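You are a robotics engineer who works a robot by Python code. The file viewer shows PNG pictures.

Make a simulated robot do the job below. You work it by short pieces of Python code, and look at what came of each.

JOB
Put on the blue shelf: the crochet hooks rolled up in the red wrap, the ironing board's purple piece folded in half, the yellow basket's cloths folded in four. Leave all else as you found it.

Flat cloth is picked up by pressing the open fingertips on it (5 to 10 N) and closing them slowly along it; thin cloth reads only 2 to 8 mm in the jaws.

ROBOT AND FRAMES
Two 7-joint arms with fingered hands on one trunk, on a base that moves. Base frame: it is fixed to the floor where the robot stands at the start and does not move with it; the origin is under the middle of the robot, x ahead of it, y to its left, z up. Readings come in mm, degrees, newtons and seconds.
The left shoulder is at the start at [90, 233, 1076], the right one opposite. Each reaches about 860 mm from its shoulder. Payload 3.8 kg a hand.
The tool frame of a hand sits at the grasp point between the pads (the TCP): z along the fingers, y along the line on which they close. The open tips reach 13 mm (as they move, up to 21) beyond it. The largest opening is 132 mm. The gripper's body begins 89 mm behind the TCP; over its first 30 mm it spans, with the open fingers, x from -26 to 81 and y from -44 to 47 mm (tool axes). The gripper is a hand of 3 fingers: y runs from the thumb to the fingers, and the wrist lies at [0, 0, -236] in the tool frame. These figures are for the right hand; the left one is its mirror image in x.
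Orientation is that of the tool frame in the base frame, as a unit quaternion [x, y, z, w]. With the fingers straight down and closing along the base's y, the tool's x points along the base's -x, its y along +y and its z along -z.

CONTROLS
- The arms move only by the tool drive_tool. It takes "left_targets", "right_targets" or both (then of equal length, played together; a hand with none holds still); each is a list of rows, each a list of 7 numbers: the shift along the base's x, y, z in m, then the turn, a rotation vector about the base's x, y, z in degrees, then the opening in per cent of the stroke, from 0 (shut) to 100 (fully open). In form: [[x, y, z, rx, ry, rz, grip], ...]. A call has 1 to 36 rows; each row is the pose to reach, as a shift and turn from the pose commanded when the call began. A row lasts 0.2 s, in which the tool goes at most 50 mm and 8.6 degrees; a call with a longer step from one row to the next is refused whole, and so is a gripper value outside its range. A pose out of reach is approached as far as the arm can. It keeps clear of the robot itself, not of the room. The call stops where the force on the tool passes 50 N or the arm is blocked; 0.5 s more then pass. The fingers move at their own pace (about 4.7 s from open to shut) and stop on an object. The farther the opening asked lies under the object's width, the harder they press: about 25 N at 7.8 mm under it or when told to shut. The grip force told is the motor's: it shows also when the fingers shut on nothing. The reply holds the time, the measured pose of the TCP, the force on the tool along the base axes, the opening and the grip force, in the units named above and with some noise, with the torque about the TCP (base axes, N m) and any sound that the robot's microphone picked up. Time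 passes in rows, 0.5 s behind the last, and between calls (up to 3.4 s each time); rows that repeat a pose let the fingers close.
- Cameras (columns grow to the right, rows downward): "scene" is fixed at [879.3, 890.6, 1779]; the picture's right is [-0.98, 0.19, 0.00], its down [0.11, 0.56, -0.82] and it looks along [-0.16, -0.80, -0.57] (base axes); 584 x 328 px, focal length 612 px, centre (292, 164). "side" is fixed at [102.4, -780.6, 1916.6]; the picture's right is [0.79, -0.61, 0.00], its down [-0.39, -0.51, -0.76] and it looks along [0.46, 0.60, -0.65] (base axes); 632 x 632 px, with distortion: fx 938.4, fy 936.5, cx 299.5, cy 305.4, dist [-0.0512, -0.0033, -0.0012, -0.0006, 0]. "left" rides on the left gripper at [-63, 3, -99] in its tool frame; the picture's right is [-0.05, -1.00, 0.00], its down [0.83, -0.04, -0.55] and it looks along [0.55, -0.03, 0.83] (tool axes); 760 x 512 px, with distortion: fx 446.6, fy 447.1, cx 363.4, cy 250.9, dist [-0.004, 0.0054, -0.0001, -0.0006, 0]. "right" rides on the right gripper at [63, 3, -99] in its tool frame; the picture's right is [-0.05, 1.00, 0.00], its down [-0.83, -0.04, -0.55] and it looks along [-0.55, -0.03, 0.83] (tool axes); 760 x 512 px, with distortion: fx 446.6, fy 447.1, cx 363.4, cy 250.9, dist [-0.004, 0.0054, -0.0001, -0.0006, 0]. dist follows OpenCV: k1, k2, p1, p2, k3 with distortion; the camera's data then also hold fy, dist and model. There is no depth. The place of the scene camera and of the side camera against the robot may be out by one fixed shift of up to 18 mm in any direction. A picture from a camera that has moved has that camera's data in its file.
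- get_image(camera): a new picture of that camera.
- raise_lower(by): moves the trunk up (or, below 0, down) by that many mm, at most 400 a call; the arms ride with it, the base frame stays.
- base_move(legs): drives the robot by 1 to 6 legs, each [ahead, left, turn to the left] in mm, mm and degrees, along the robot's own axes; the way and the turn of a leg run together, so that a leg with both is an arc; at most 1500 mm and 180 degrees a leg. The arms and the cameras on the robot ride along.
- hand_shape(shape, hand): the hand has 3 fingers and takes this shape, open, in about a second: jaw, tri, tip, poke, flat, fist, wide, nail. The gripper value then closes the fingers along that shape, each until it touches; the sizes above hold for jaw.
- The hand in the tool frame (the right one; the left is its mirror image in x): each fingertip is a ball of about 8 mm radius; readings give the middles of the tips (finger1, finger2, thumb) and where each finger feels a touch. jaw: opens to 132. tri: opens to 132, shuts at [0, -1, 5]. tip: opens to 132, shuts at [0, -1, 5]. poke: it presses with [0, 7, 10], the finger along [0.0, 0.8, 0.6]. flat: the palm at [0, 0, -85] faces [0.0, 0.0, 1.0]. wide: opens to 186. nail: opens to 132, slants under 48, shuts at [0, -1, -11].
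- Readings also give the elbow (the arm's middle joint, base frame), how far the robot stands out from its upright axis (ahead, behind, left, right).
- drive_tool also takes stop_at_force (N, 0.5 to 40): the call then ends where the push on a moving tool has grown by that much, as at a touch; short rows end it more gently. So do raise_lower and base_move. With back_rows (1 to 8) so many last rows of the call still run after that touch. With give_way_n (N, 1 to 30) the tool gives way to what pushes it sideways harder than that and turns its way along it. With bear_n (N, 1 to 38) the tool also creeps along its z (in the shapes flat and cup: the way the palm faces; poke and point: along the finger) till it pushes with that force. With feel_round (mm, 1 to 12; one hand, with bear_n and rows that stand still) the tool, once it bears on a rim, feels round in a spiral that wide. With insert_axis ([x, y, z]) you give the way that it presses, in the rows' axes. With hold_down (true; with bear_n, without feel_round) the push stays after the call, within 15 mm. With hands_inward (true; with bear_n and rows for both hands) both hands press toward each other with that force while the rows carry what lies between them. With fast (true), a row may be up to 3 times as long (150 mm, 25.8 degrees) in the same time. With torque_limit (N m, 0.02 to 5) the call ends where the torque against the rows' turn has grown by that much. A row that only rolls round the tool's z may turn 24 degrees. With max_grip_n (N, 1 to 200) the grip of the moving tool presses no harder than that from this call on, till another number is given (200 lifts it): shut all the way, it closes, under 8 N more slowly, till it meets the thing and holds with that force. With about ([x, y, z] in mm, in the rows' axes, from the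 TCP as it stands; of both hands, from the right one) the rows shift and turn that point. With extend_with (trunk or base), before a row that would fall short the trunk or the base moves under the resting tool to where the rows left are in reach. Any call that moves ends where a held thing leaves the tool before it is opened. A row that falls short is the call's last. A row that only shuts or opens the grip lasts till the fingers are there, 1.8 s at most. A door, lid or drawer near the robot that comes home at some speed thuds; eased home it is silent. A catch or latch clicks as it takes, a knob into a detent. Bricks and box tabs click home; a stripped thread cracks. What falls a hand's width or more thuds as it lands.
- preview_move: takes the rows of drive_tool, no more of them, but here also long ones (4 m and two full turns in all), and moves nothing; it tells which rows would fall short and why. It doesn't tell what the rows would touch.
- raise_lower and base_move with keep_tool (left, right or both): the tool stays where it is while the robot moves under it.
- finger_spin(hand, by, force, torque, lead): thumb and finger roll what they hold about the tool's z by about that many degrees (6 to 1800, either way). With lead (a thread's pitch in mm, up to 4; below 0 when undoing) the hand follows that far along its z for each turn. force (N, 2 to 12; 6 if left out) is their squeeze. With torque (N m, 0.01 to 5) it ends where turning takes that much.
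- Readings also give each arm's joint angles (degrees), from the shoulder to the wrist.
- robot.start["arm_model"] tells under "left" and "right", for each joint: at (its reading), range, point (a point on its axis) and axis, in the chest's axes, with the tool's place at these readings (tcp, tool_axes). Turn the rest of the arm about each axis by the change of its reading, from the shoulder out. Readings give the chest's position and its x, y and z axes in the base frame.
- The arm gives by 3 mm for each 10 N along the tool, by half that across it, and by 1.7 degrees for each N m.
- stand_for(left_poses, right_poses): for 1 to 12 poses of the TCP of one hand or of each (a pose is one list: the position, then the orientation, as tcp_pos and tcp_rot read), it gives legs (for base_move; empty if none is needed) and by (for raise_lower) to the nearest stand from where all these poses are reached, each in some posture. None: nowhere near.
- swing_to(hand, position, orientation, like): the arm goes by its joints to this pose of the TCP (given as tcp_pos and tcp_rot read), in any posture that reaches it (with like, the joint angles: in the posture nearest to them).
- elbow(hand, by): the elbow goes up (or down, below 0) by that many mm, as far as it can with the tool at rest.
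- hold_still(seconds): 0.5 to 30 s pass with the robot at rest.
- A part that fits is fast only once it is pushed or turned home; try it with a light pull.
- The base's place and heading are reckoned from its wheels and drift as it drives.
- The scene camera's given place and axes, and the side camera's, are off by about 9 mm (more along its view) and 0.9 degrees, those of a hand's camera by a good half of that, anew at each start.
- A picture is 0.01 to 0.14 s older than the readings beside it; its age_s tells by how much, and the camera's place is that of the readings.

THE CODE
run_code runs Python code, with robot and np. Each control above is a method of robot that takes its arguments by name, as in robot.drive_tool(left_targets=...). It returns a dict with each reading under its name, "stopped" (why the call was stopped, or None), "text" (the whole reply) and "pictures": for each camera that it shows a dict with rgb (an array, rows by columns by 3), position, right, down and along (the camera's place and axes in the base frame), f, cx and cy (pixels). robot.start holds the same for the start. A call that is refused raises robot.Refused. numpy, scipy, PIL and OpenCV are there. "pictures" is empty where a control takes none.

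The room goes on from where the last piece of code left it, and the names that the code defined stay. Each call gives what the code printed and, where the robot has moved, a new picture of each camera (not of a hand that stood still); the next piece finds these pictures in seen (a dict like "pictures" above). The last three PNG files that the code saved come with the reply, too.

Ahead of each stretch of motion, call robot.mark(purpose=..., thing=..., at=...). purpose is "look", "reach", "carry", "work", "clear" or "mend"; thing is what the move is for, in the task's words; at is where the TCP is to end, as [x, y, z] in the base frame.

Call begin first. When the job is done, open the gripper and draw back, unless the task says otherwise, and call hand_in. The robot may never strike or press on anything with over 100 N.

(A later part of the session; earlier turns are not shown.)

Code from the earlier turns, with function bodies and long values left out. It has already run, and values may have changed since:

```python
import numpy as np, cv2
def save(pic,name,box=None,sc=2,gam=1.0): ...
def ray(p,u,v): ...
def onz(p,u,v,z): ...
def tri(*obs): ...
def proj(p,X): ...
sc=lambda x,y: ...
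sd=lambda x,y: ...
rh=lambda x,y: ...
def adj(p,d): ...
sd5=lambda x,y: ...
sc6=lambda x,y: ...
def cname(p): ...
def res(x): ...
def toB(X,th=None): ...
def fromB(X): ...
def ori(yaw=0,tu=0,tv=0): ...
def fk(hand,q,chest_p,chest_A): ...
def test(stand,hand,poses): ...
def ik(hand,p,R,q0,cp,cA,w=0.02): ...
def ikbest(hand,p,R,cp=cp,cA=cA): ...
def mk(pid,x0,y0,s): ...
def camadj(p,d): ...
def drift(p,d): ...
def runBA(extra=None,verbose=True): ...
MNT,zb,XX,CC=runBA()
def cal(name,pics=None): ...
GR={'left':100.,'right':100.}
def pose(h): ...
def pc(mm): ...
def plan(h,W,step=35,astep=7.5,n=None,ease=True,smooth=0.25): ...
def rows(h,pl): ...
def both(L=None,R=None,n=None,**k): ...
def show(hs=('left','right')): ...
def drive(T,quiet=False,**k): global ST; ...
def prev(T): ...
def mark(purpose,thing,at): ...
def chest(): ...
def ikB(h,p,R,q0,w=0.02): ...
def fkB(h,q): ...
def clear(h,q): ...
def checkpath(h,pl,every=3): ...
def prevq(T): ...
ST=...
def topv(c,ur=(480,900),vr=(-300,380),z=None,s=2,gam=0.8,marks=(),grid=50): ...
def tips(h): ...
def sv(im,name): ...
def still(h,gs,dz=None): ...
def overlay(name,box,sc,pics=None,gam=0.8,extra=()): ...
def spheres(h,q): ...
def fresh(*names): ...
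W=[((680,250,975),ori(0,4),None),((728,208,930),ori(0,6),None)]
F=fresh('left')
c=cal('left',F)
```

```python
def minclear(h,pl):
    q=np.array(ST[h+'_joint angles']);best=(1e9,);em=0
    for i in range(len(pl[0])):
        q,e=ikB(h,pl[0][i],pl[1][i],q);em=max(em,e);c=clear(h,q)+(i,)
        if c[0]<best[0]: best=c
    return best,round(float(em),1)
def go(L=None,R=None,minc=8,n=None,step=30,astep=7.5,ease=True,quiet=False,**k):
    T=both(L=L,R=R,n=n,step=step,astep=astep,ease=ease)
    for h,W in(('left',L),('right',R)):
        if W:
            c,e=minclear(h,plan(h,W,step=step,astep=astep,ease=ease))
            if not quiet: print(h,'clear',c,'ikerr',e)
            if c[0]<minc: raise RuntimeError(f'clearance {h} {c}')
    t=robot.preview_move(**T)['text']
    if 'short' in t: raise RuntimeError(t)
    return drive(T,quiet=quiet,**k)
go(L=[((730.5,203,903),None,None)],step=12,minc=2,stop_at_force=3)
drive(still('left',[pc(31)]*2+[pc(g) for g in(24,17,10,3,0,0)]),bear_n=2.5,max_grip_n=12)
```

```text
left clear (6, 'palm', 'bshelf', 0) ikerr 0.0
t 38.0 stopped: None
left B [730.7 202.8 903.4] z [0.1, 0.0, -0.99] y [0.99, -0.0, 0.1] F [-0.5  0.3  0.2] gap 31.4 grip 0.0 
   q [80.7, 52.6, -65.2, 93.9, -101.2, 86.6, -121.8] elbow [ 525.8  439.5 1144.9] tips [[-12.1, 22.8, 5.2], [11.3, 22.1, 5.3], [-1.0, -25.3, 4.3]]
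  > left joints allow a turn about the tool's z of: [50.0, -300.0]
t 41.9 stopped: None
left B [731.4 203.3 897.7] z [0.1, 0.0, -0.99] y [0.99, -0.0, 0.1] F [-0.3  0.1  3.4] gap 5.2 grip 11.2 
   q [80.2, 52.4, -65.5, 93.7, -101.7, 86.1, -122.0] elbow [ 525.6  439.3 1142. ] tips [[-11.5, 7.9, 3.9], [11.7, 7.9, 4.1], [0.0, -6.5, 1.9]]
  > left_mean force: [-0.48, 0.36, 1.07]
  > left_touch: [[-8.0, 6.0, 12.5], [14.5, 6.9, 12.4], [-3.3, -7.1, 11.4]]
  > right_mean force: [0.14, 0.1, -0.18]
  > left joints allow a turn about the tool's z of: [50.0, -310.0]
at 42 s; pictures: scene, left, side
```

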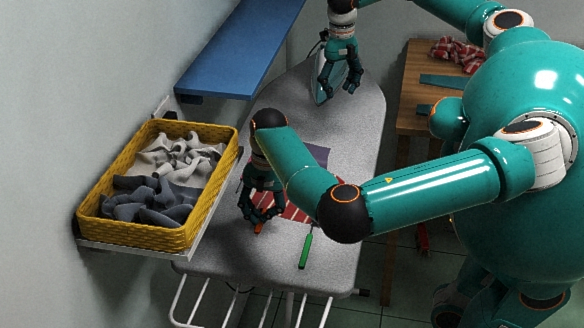

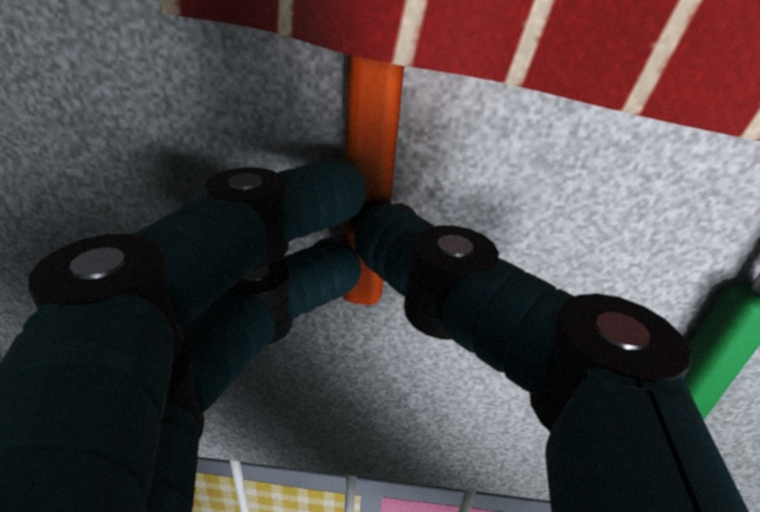

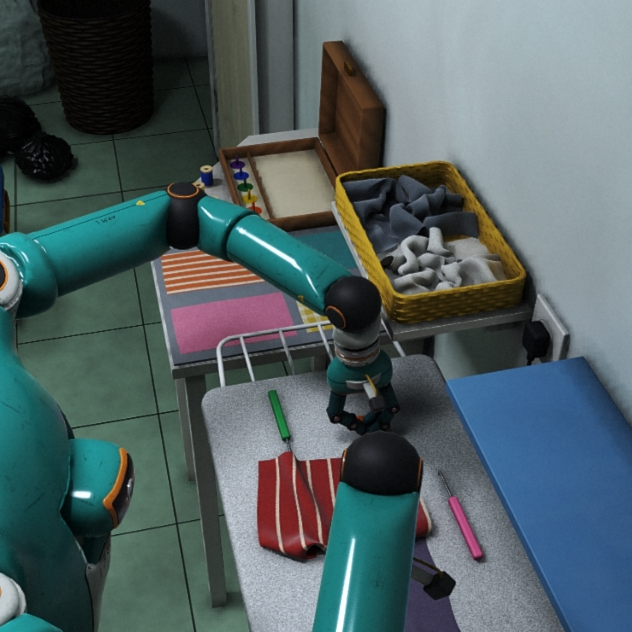

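```python
ca=cal('left',F);cb=cal('left')
print(toB(tri((ca,366,235),(cb,363,301))[0]),tri((ca,366,235),(cb,363,301))[1])
print('stripe',[toB(tri((ca,*a),(cb,*b))[0]) for a,b in[((396,24),(405,65)),((485,42),(514,85)),((581,67),(632,111))]])
def ncc_z(ca,cb,ur,vr,zs):
    out=[]
    for z in zs:
        a=topv(ca,ur,vr,z,s=3,grid=10000).astype(float).mean(2);b=topv(cb,ur,vr,z,s=3,grid=10000).astype(float).mean(2)
        a=cv2.GaussianBlur(a,(0,0),1)-cv2.GaussianBlur(a,(0,0),6);b=cv2.GaussianBlur(b,(0,0),1)-cv2.GaussianBlur(b,(0,0),6)
        m=cv2.matchTemplate(a.astype(np.float32),b[12:-12,12:-12].astype(np.float32),cv2.TM_CCOEFF_NORMED);i=np.unravel_index(m.argmax(),m.shape)
        out.append((z,round(float(m.max()),2),(i[0]-12)/3,(i[1]-12)/3))
    return out
print(ncc_z(ca,cb,(660,700),(175,200),range(870,892,3)))
save(cb,'a.png',(250,40,550,330),4,0.6)
save(seen['scene'],'b.png',(225,170,325,280),9,0.7)
```

```text
[731.7 234.2 890.2] [0.6, 0.6]
stripe [array([725.7, 164.2, 891.4]), array([699.9, 168.3, 885.4]), array([669. , 174. , 879.9])]
[(870, 0.93, np.float64(-1.3333333333333333), np.float64(1.0)), (873, 0.95, np.float64(-1.0), np.float64(1.0)), (876, 0.97, np.float64(-0.6666666666666666), np.float64(0.6666666666666666)), (879, 0.98, np.float64(-0.3333333333333333), np.float64(0.3333333333333333)), (882, 0.98, np.float64(0.0), np.float64(0.0)), (885, 0.98, np.float64(0.3333333333333333), np.float64(-0.3333333333333333)), (888, 0.97, np.float64(0.6666666666666666), np.float64(-0.6666666666666666)), (891, 0.94, np.float64(1.0), np.float64(-1.0))]
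at 42 s; pictures: a.png, b.png
```

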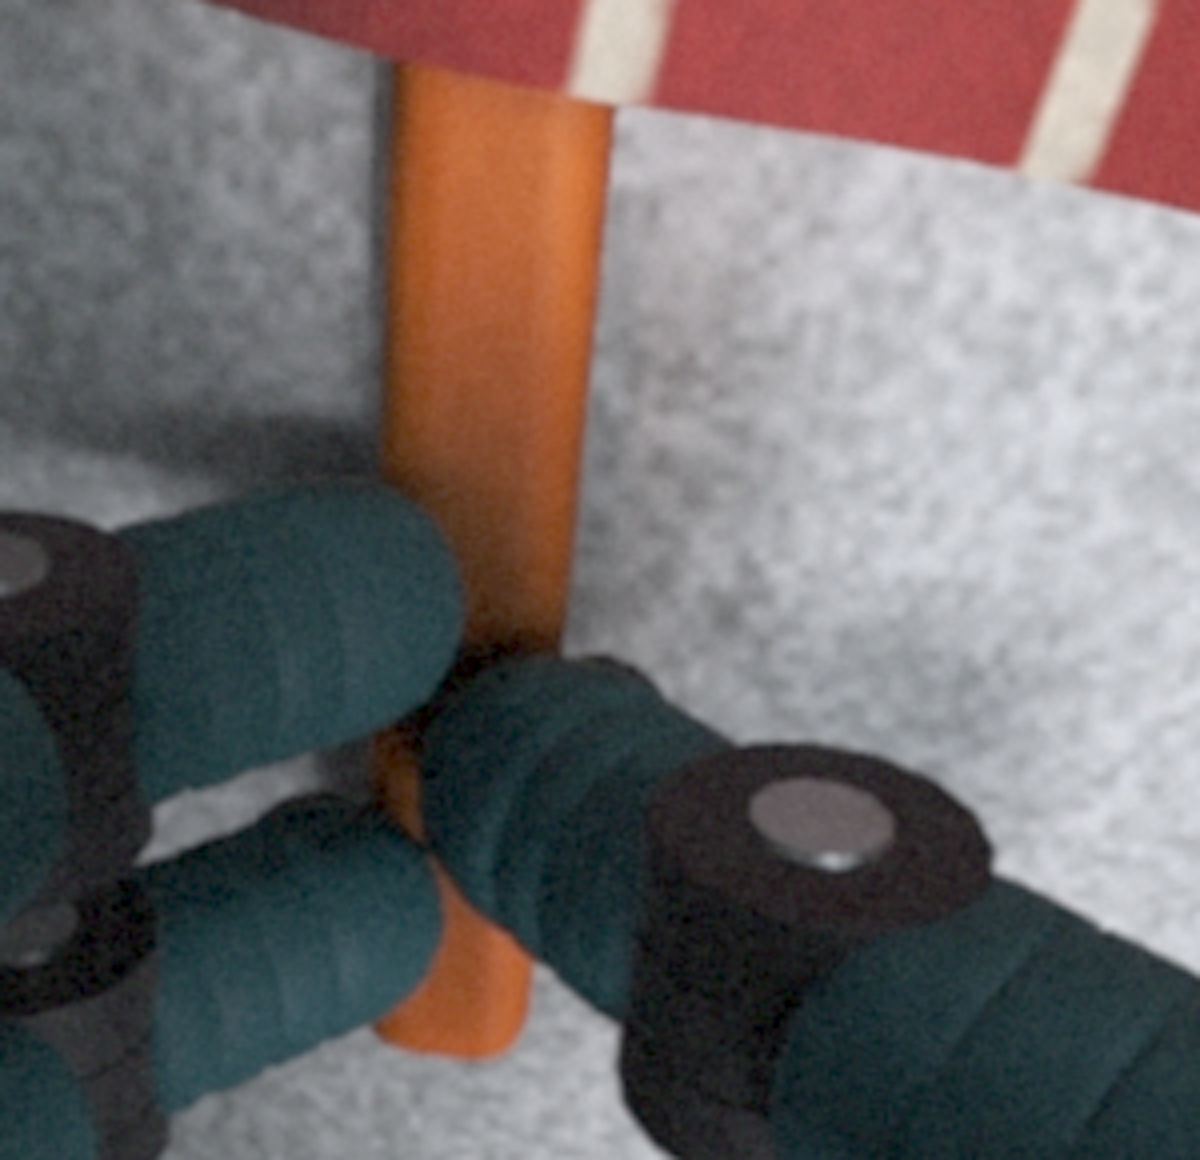

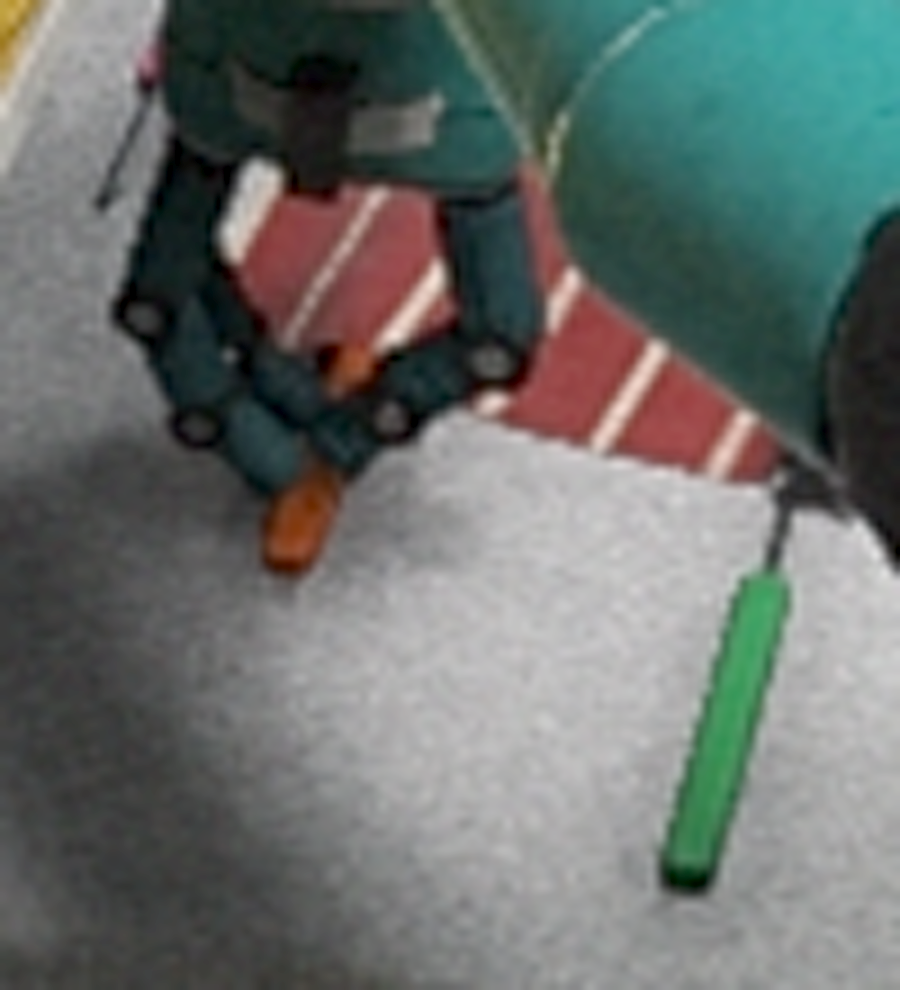

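```python
mark("carry","orange crochet hook",(634,286,897))
p,_=pose('left')
go(L=[((731,250,p[2]),None,None),((715,283,p[2]),None,None),((634,286,p[2]),None,None)],step=12,minc=5,bear_n=3)
F=fresh('left');c=cal('left',F)
sv(topv(c,(570,760),(180,380),z=887,s=4,marks=tips('left')),'a.png')
```

```text
left clear (12, 'hand', 'bshelf', 0) ikerr 0.0
t 45.5 stopped: None
left B [635.1 286.3 898.9] z [0.11, 0.0, -0.99] y [0.99, -0.0, 0.11] F [1.6 0.3 5. ] gap 4.7 grip 11.7 
   q [70.4, 73.5, -62.1, 119.1, -100.5, 82.1, -117.7] elbow [ 445.2  533.9 1162.9] tips [[-11.4, 8.5, 4.4], [12.3, 8.6, 4.2], [0.0, -6.5, 1.9]]
  > left_touch: [[-10.6, 6.6, 12.7], [13.2, 7.1, 12.5], [-1.5, -6.1, 11.9]]
  > left joints allow a turn about the tool's z of: [50.0, -290.0]
at 45 s; pictures: scene, left, side, a.png
```

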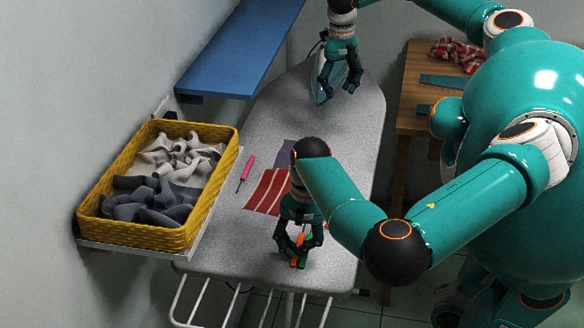

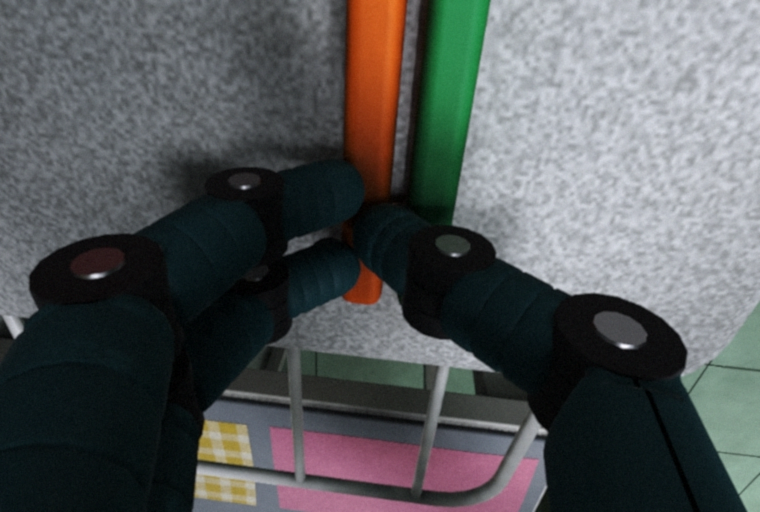

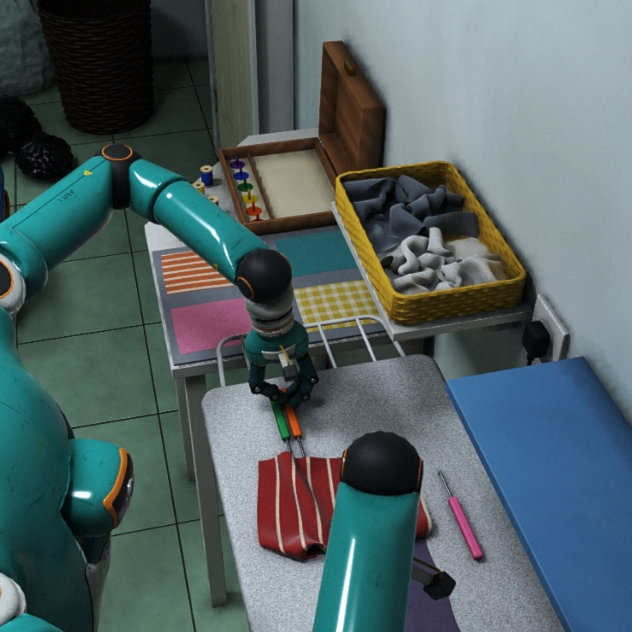

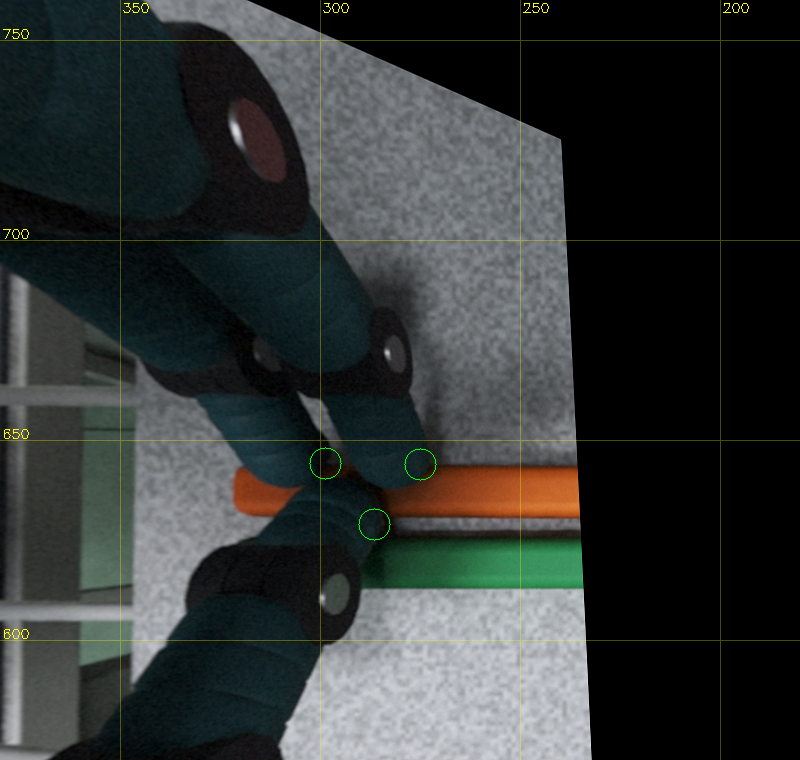

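```python
mark("reach","green and orange crochet hooks",(628,258,885))
go(L=[((635,286,906),None,None,6),((628,258,922),ori(0),None)],step=15,quiet=True)
ST=dict(robot.hand_shape(shape='nail',hand='left'));GR['left']=100
go(L=[((628,258,905),ori(0),pc(44))],n=16,ease=False)
```

```text
left clear (93, 'palm', 'bshelf', 0) ikerr 0.0
t 54.0 stopped: None
left B [627.5 258.5 904.6] z [-0.0, -0.0, -1.0] y [1.0, 0.0, -0.0] F [-0.   0.1  0.2] gap 42.9 grip 0.0 
   q [73.5, 68.0, -62.3, 115.0, -94.6, 87.4, -116.3] elbow [ 468.7  511.5 1156.9] tips [[-12.8, 29.6, -10.9], [12.3, 30.0, -11.0], [-0.1, -32.1, -12.3]]
  > left joints allow a turn about the tool's z of: [50.0, -290.0]
at 54 s; pictures: scene, left, side
```

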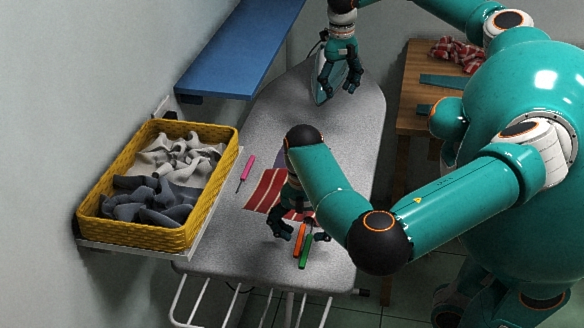

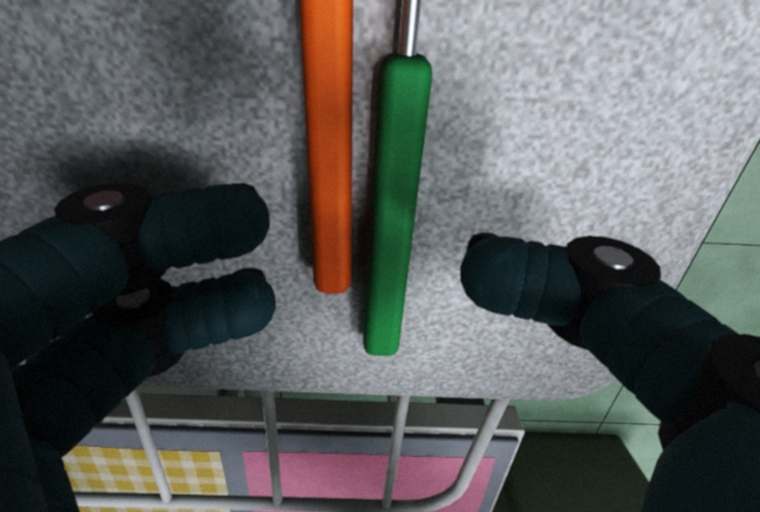

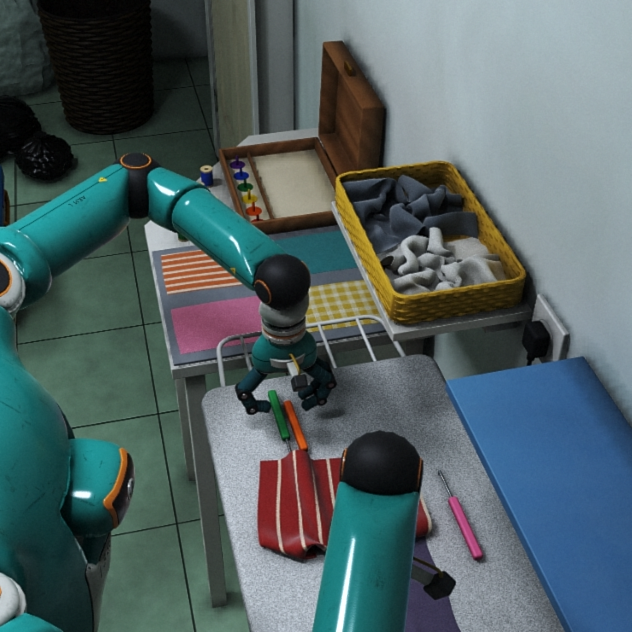

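```python
c=cal('left')
sv(topv(c,(570,700),(190,360),z=888,s=5,marks=tips('left')),'a.png')
save(seen['side'],'b.png',(240,370,360,500),8,0.8)
save(seen['scene'],'c.png',(235,160,345,280),8,0.8)
```

```text
at 54 s; pictures: a.png, b.png, c.png
```

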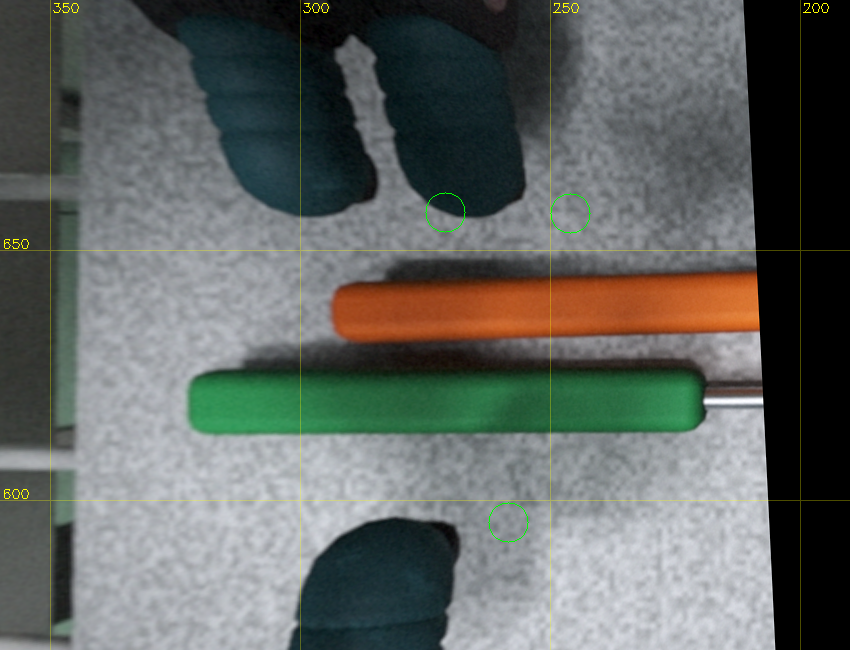

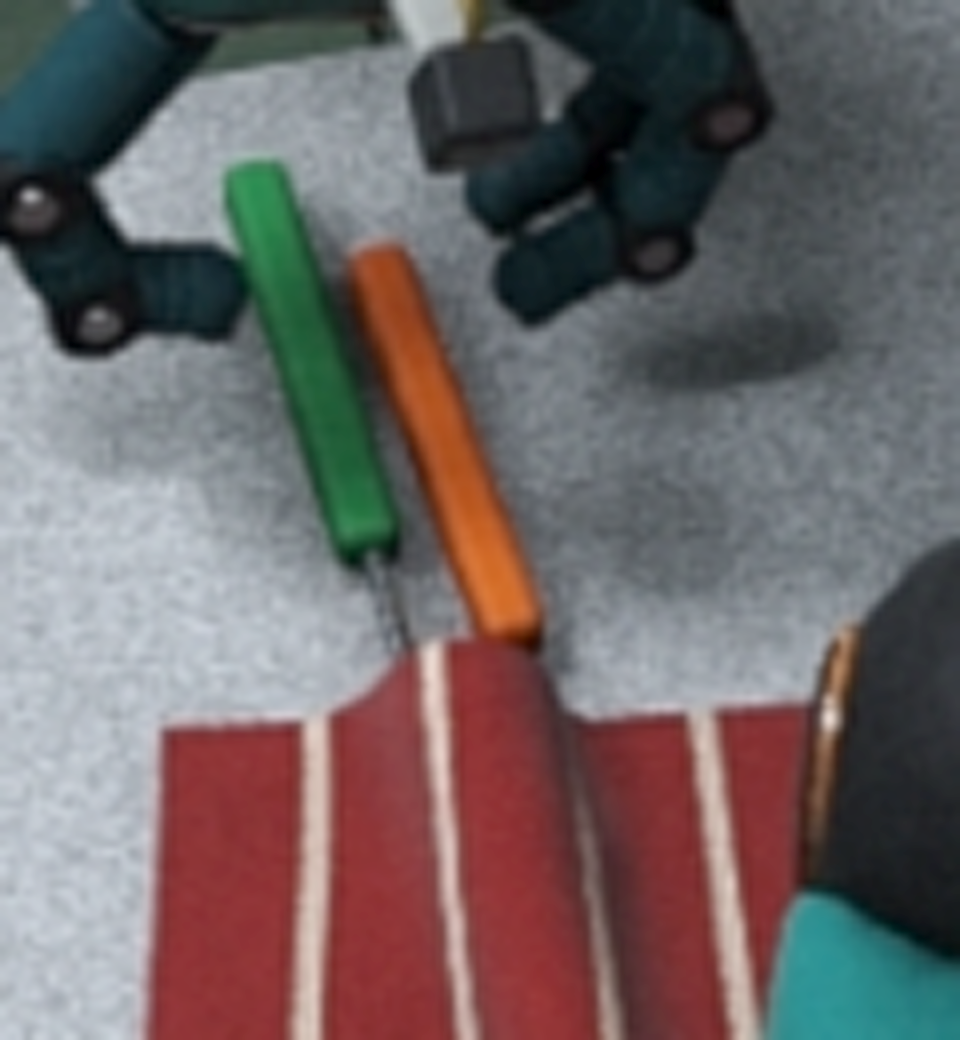

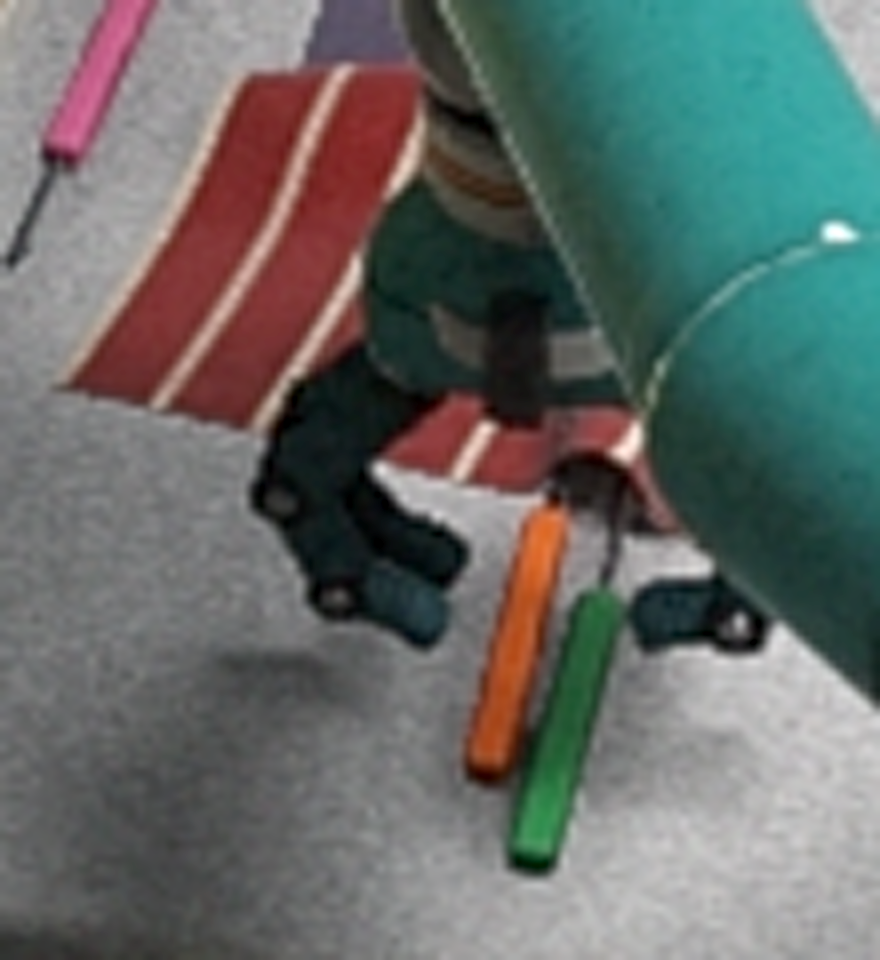

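```python
mark("reach","green and orange crochet hooks",(628,252,885))
ST=dict(robot.base_move(legs=[[20,100,0]],keep_tool='left'));show();print(ST['robot x, y, heading'])
F=fresh('left');c=cal('left',F)
sv(topv(c,(570,700),(190,360),z=888,s=5,marks=tips('left')),'a.png')
```

```text
t 56.9 stopped: None
left B [628.3 259.7 904.7] z [0.0, 0.0, -1.0] y [1.0, 0.0, 0.0] F [-0.3  0.1  0.1] gap 43.5 grip 0.1 
   q [78.7, 53.0, -64.9, 116.0, -97.6, 91.7, -100.9] elbow [ 543.2  546.3 1137. ] tips [[-12.0, 30.0, -10.8], [12.3, 30.0, -11.0], [-0.1, -32.1, -12.3]]
right B [ 642.   -68.8 1029.9] z [0.0, 0.0, -1.0] y [-0.7, -0.71, -0.0] F [ 0.1 -0.1 -0.2] gap 38.4 grip 0.1 
   q [89.7, 69.4, -59.8, 114.3, -79.8, 97.0, 20.0] elbow [ 491.9 -324.7 1223.9] tips [[12.0, 28.2, 5.0], [-11.6, 28.1, 6.2], [-0.4, -29.1, 3.7]]
[266.2, 37.7, -24.6]
at 57 s; pictures: scene, right, side, a.png
```

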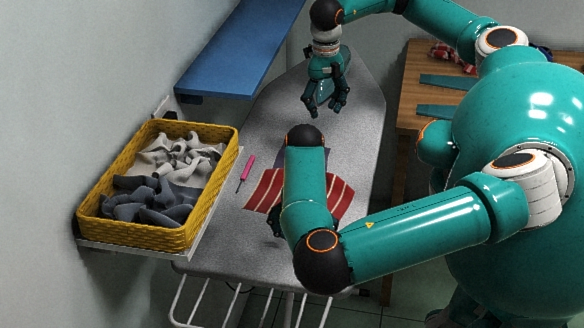

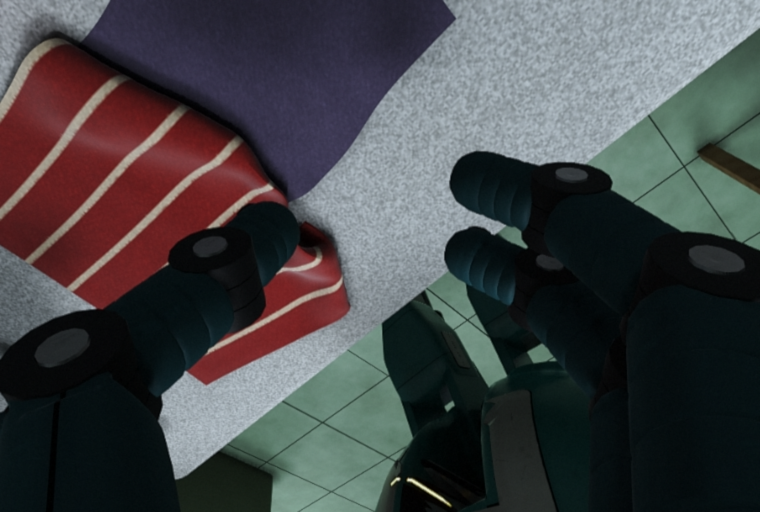

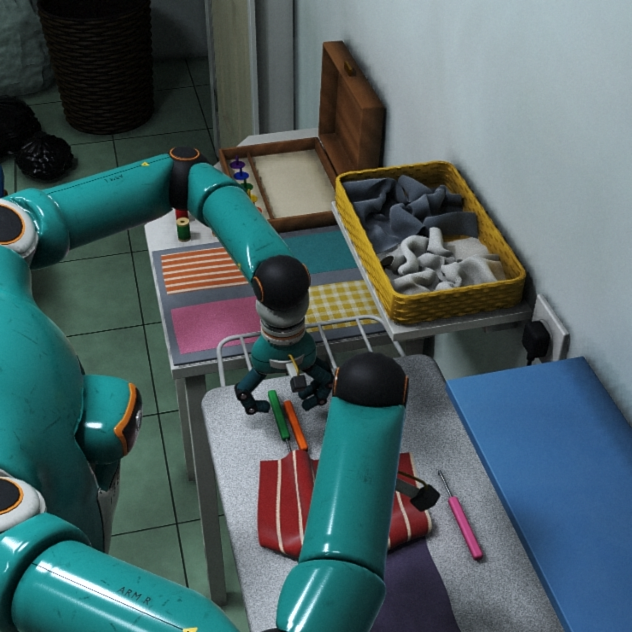

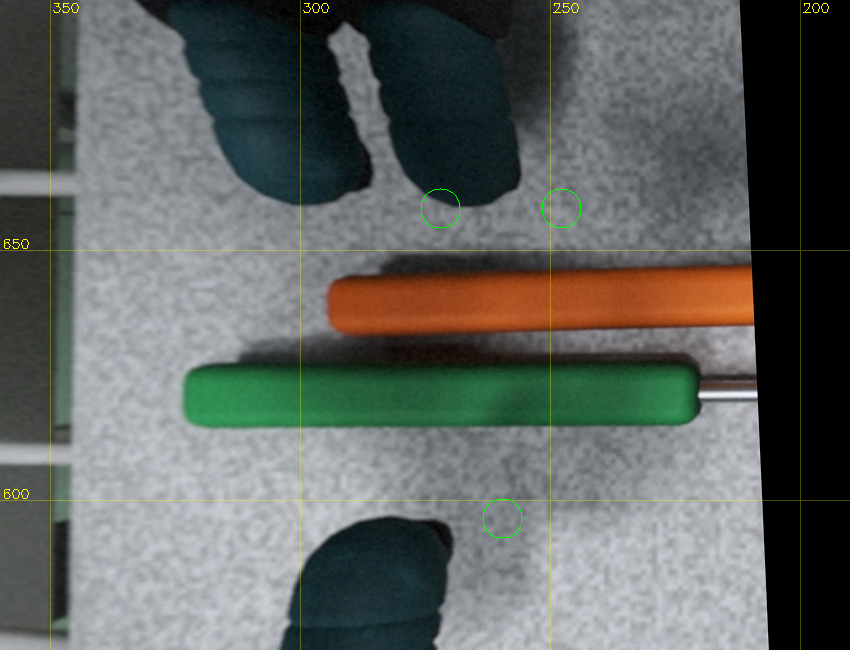

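```python
go(L=[((631,250,888),None,None,8),((631,250,870),None,None,4)],ease=False,stop_at_force=3)
drive(still('left',[pc(44)]*2+[0]*7),bear_n=3,max_grip_n=6)
```

```text
left clear (92, 'fore', 'bshelf', 6) ikerr 0.0
t 59.3 stopped: stopped in row 7 (left hand): the force on the tool changed by as much as was asked; the commanded pose now lies on the row's line, as far along as the tool got
left B [630.8 250.5 873.2] z [0.0, 0.0, -1.0] y [1.0, -0.0, 0.0] F [0.1 0.6 2.8] gap 43.1 grip 0.0 
   q [76.7, 50.1, -67.3, 113.6, -101.6, 89.5, -101.0] elbow [ 546.3  537.  1118.9] tips [[-12.0, 30.0, -10.8], [12.3, 30.0, -11.0], [-0.1, -32.1, -12.3]]
  > left_touch: [[-11.0, 26.1, -2.0], [12.2, 26.3, -2.3], [-0.3, -31.3, -3.5]]
  > left joints allow a turn about the tool's z of: [70.0, -280.0]
  > stopped in row 7 (left hand): the force on the tool changed by as much as was asked; the commanded pose now lies on the row's line, as far along as the tool got
t 62.4 stopped: None
left B [630.5 250.3 872.8] z [0.0, 0.0, -1.0] y [1.0, -0.0, 0.0] F [-0.1  0.4  3.2] gap 19.8 grip 5.6 
   q [76.6, 50.1, -67.3, 113.6, -101.6, 89.4, -101.0] elbow [ 546.3  537.  1118.9] tips [[-12.3, 16.8, -11.5], [11.7, 16.1, -11.0], [-0.2, -21.3, -11.8]]
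  > left_mean force: [-0.03, 0.36, 2.77]
  > left_touch: [[-11.8, 11.6, -8.7], [10.9, 11.6, -9.4], [0.8, -16.0, -10.5]]
  > right_mean force: [0.0, 0.11, -0.09]
  > left joints allow a turn about the tool's z of: [70.0, -280.0]
at 62 s; pictures: scene, left, side
```

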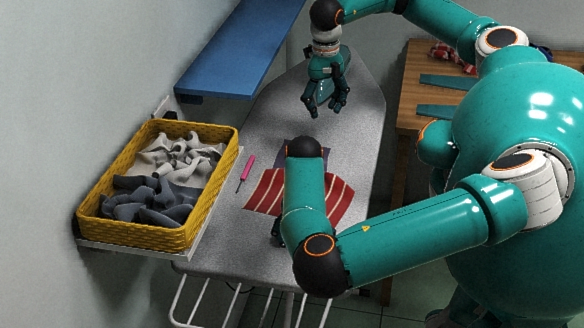

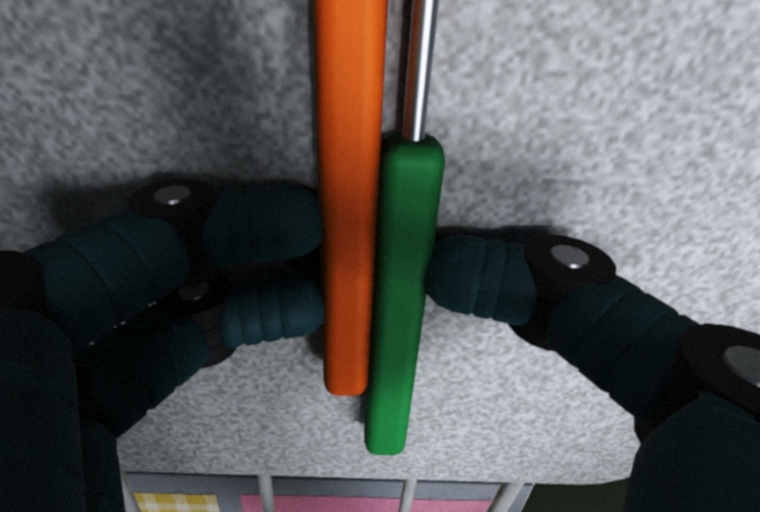

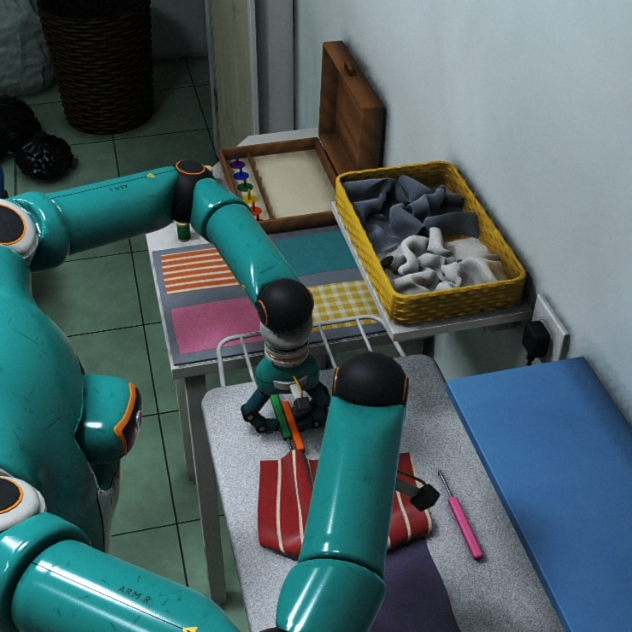

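```python
mark("carry","green and orange crochet hooks",(620,420,950))
go(L=[((630.5,256,877),None,None,4),((630.5,305,879),None,None,14),((629,318,905),None,None,10)],step=12)
```

```text
left clear (92, 'palm', 'bshelf', 9) ikerr 0.0
t 63.5 stopped: stopped in row 4 (left hand): the held thing left the tool; the commanded pose is now the measured one
left B [631.  265.2 875.8] z [0.0, 0.0, -1.0] y [1.0, 0.0, 0.0] F [-0.1  0.1 -0.2] gap 19.3 grip 5.5 
   q [76.1, 52.7, -66.7, 114.8, -101.0, 89.2, -102.3] elbow [ 539.6  549.3 1122.8] tips [[-12.3, 16.8, -11.5], [11.7, 16.1, -11.0], [0.0, -21.5, -12.0]]
  > left_touch: [[-12.9, 9.6, -10.8], [10.7, 10.4, -11.2], [-0.1, -15.2, -12.2]]
  > left joints allow a turn about the tool's z of: [70.0, -280.0]
  > stopped in row 4 (left hand): the held thing left the tool; the commanded pose is now the measured one
at 64 s; pictures: scene, left, side
```

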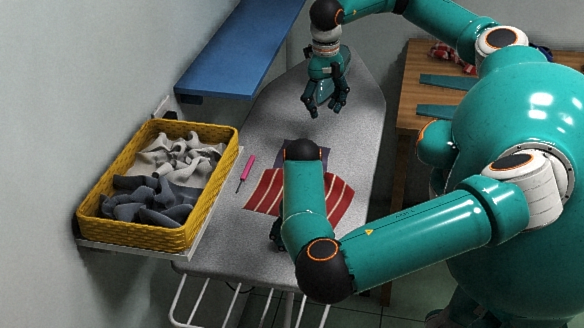

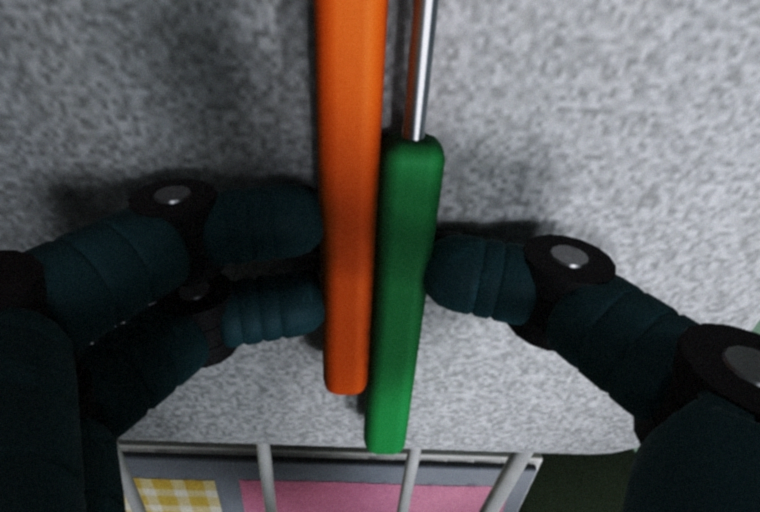

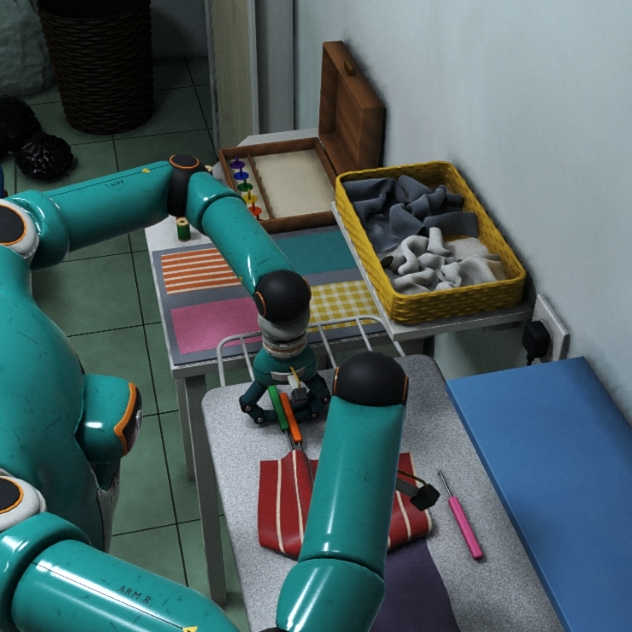

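```python
go(L=[((630.5,305,879),None,None,12),((629,318,905),None,None,10)],step=12)
```

```text
left clear (92, 'palm', 'bshelf', 7) ikerr 0.0
t 67.6 stopped: None
left B [628.5 317.8 905.2] z [0.0, 0.0, -1.0] y [1.0, -0.0, 0.0] F [-0.4  0.2 -0.3] gap 19.4 grip 5.7 
   q [75.3, 62.8, -63.2, 119.1, -96.2, 89.4, -107.5] elbow [ 511.   592.4 1148.1] tips [[-11.7, 16.4, -11.0], [11.7, 16.1, -11.0], [0.0, -22.1, -12.2]]
  > left_touch: [[-11.6, 10.5, -11.6], [10.5, 9.7, -10.9], [0.6, -15.3, -11.6]]
  > left joints allow a turn about the tool's z of: [60.0, -280.0]
at 68 s; pictures: scene, left, side
```

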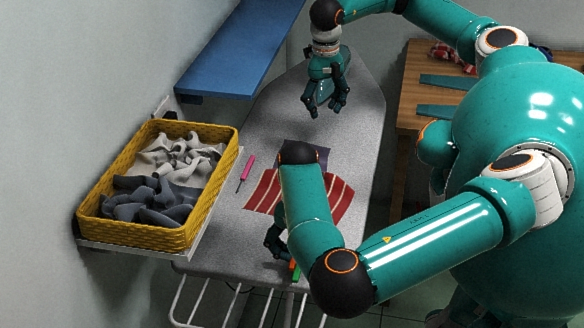

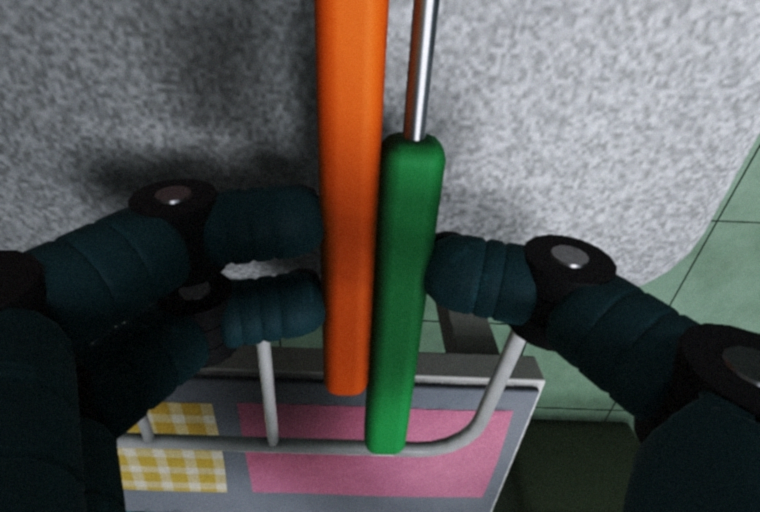

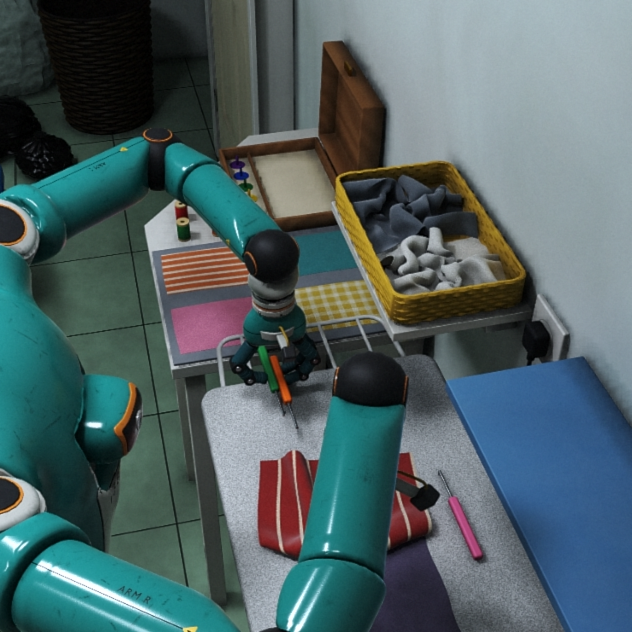

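```python
mark("reach","red wrap",(675,163,885))
ST=dict(robot.hand_shape(shape='wide',hand='right'));GR['right']=100;print(ST['right_fingertips'],ST['right_finger_gap'])
go(L=[((630,400,925),None,None),((630,450,930),None,None)],R=[((660,70,985),ori(195),95),((675,163,925),ori(172),91)],step=25)
F=fresh('right');c=cal('right',F)
sv(topv(c,(520,820),(20,300),z=884,s=4,marks=tips('right')),'a.png');print(tips('right'))
```

```text
[[12.2, 98.1, -8.7], [-11.9, 97.8, -8.7], [-0.1, -95.0, -9.2]] 148.2
left clear (83, 'palm', 'bshelf', 6) ikerr 0.0
right clear (53, 'palm', 'bshelf', 11) ikerr 0.0
t 72.1 stopped: None
left B [630.1 449.9 930.6] z [-0.0, 0.0, -1.0] y [1.0, -0.0, -0.0] F [-0.3 -0.  -0.2] gap 19.4 grip 6.2 
   q [68.2, 84.0, -57.4, 118.4, -89.0, 84.8, -128.5] elbow [ 423.1  663.  1193.9] tips [[-11.7, 16.4, -11.0], [11.7, 16.1, -11.0], [0.0, -22.1, -12.2]]
right B [674.5 163.2 924.5] z [-0.0, 0.0, -1.0] y [-0.99, 0.14, 0.0] F [ 0.2  0.2 -0.1] gap 169.7 grip 0.1 
   q [94.1, 28.1, -72.1, 88.6, -93.7, 89.9, 86.7] elbow [ 586.9 -123.4 1163.9] tips [[12.2, 92.7, -8.1], [-12.4, 93.0, -6.1], [-0.8, -94.2, -9.5]]
  > left_touch: [[-12.7, 9.6, -10.3], [10.3, 9.8, -11.2], [0.0, -14.8, -12.4]]
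  > left joints allow a turn about the tool's z of: [40.0, -300.0]
  > right joints allow a turn about the tool's z of: [80.0, -250.0]
[[581.  164.2 932.8]
 [584.2 188.6 930.8]
 [767.9 150.6 933.8]]
at 72 s; pictures: scene, right, left, side, a.png
```

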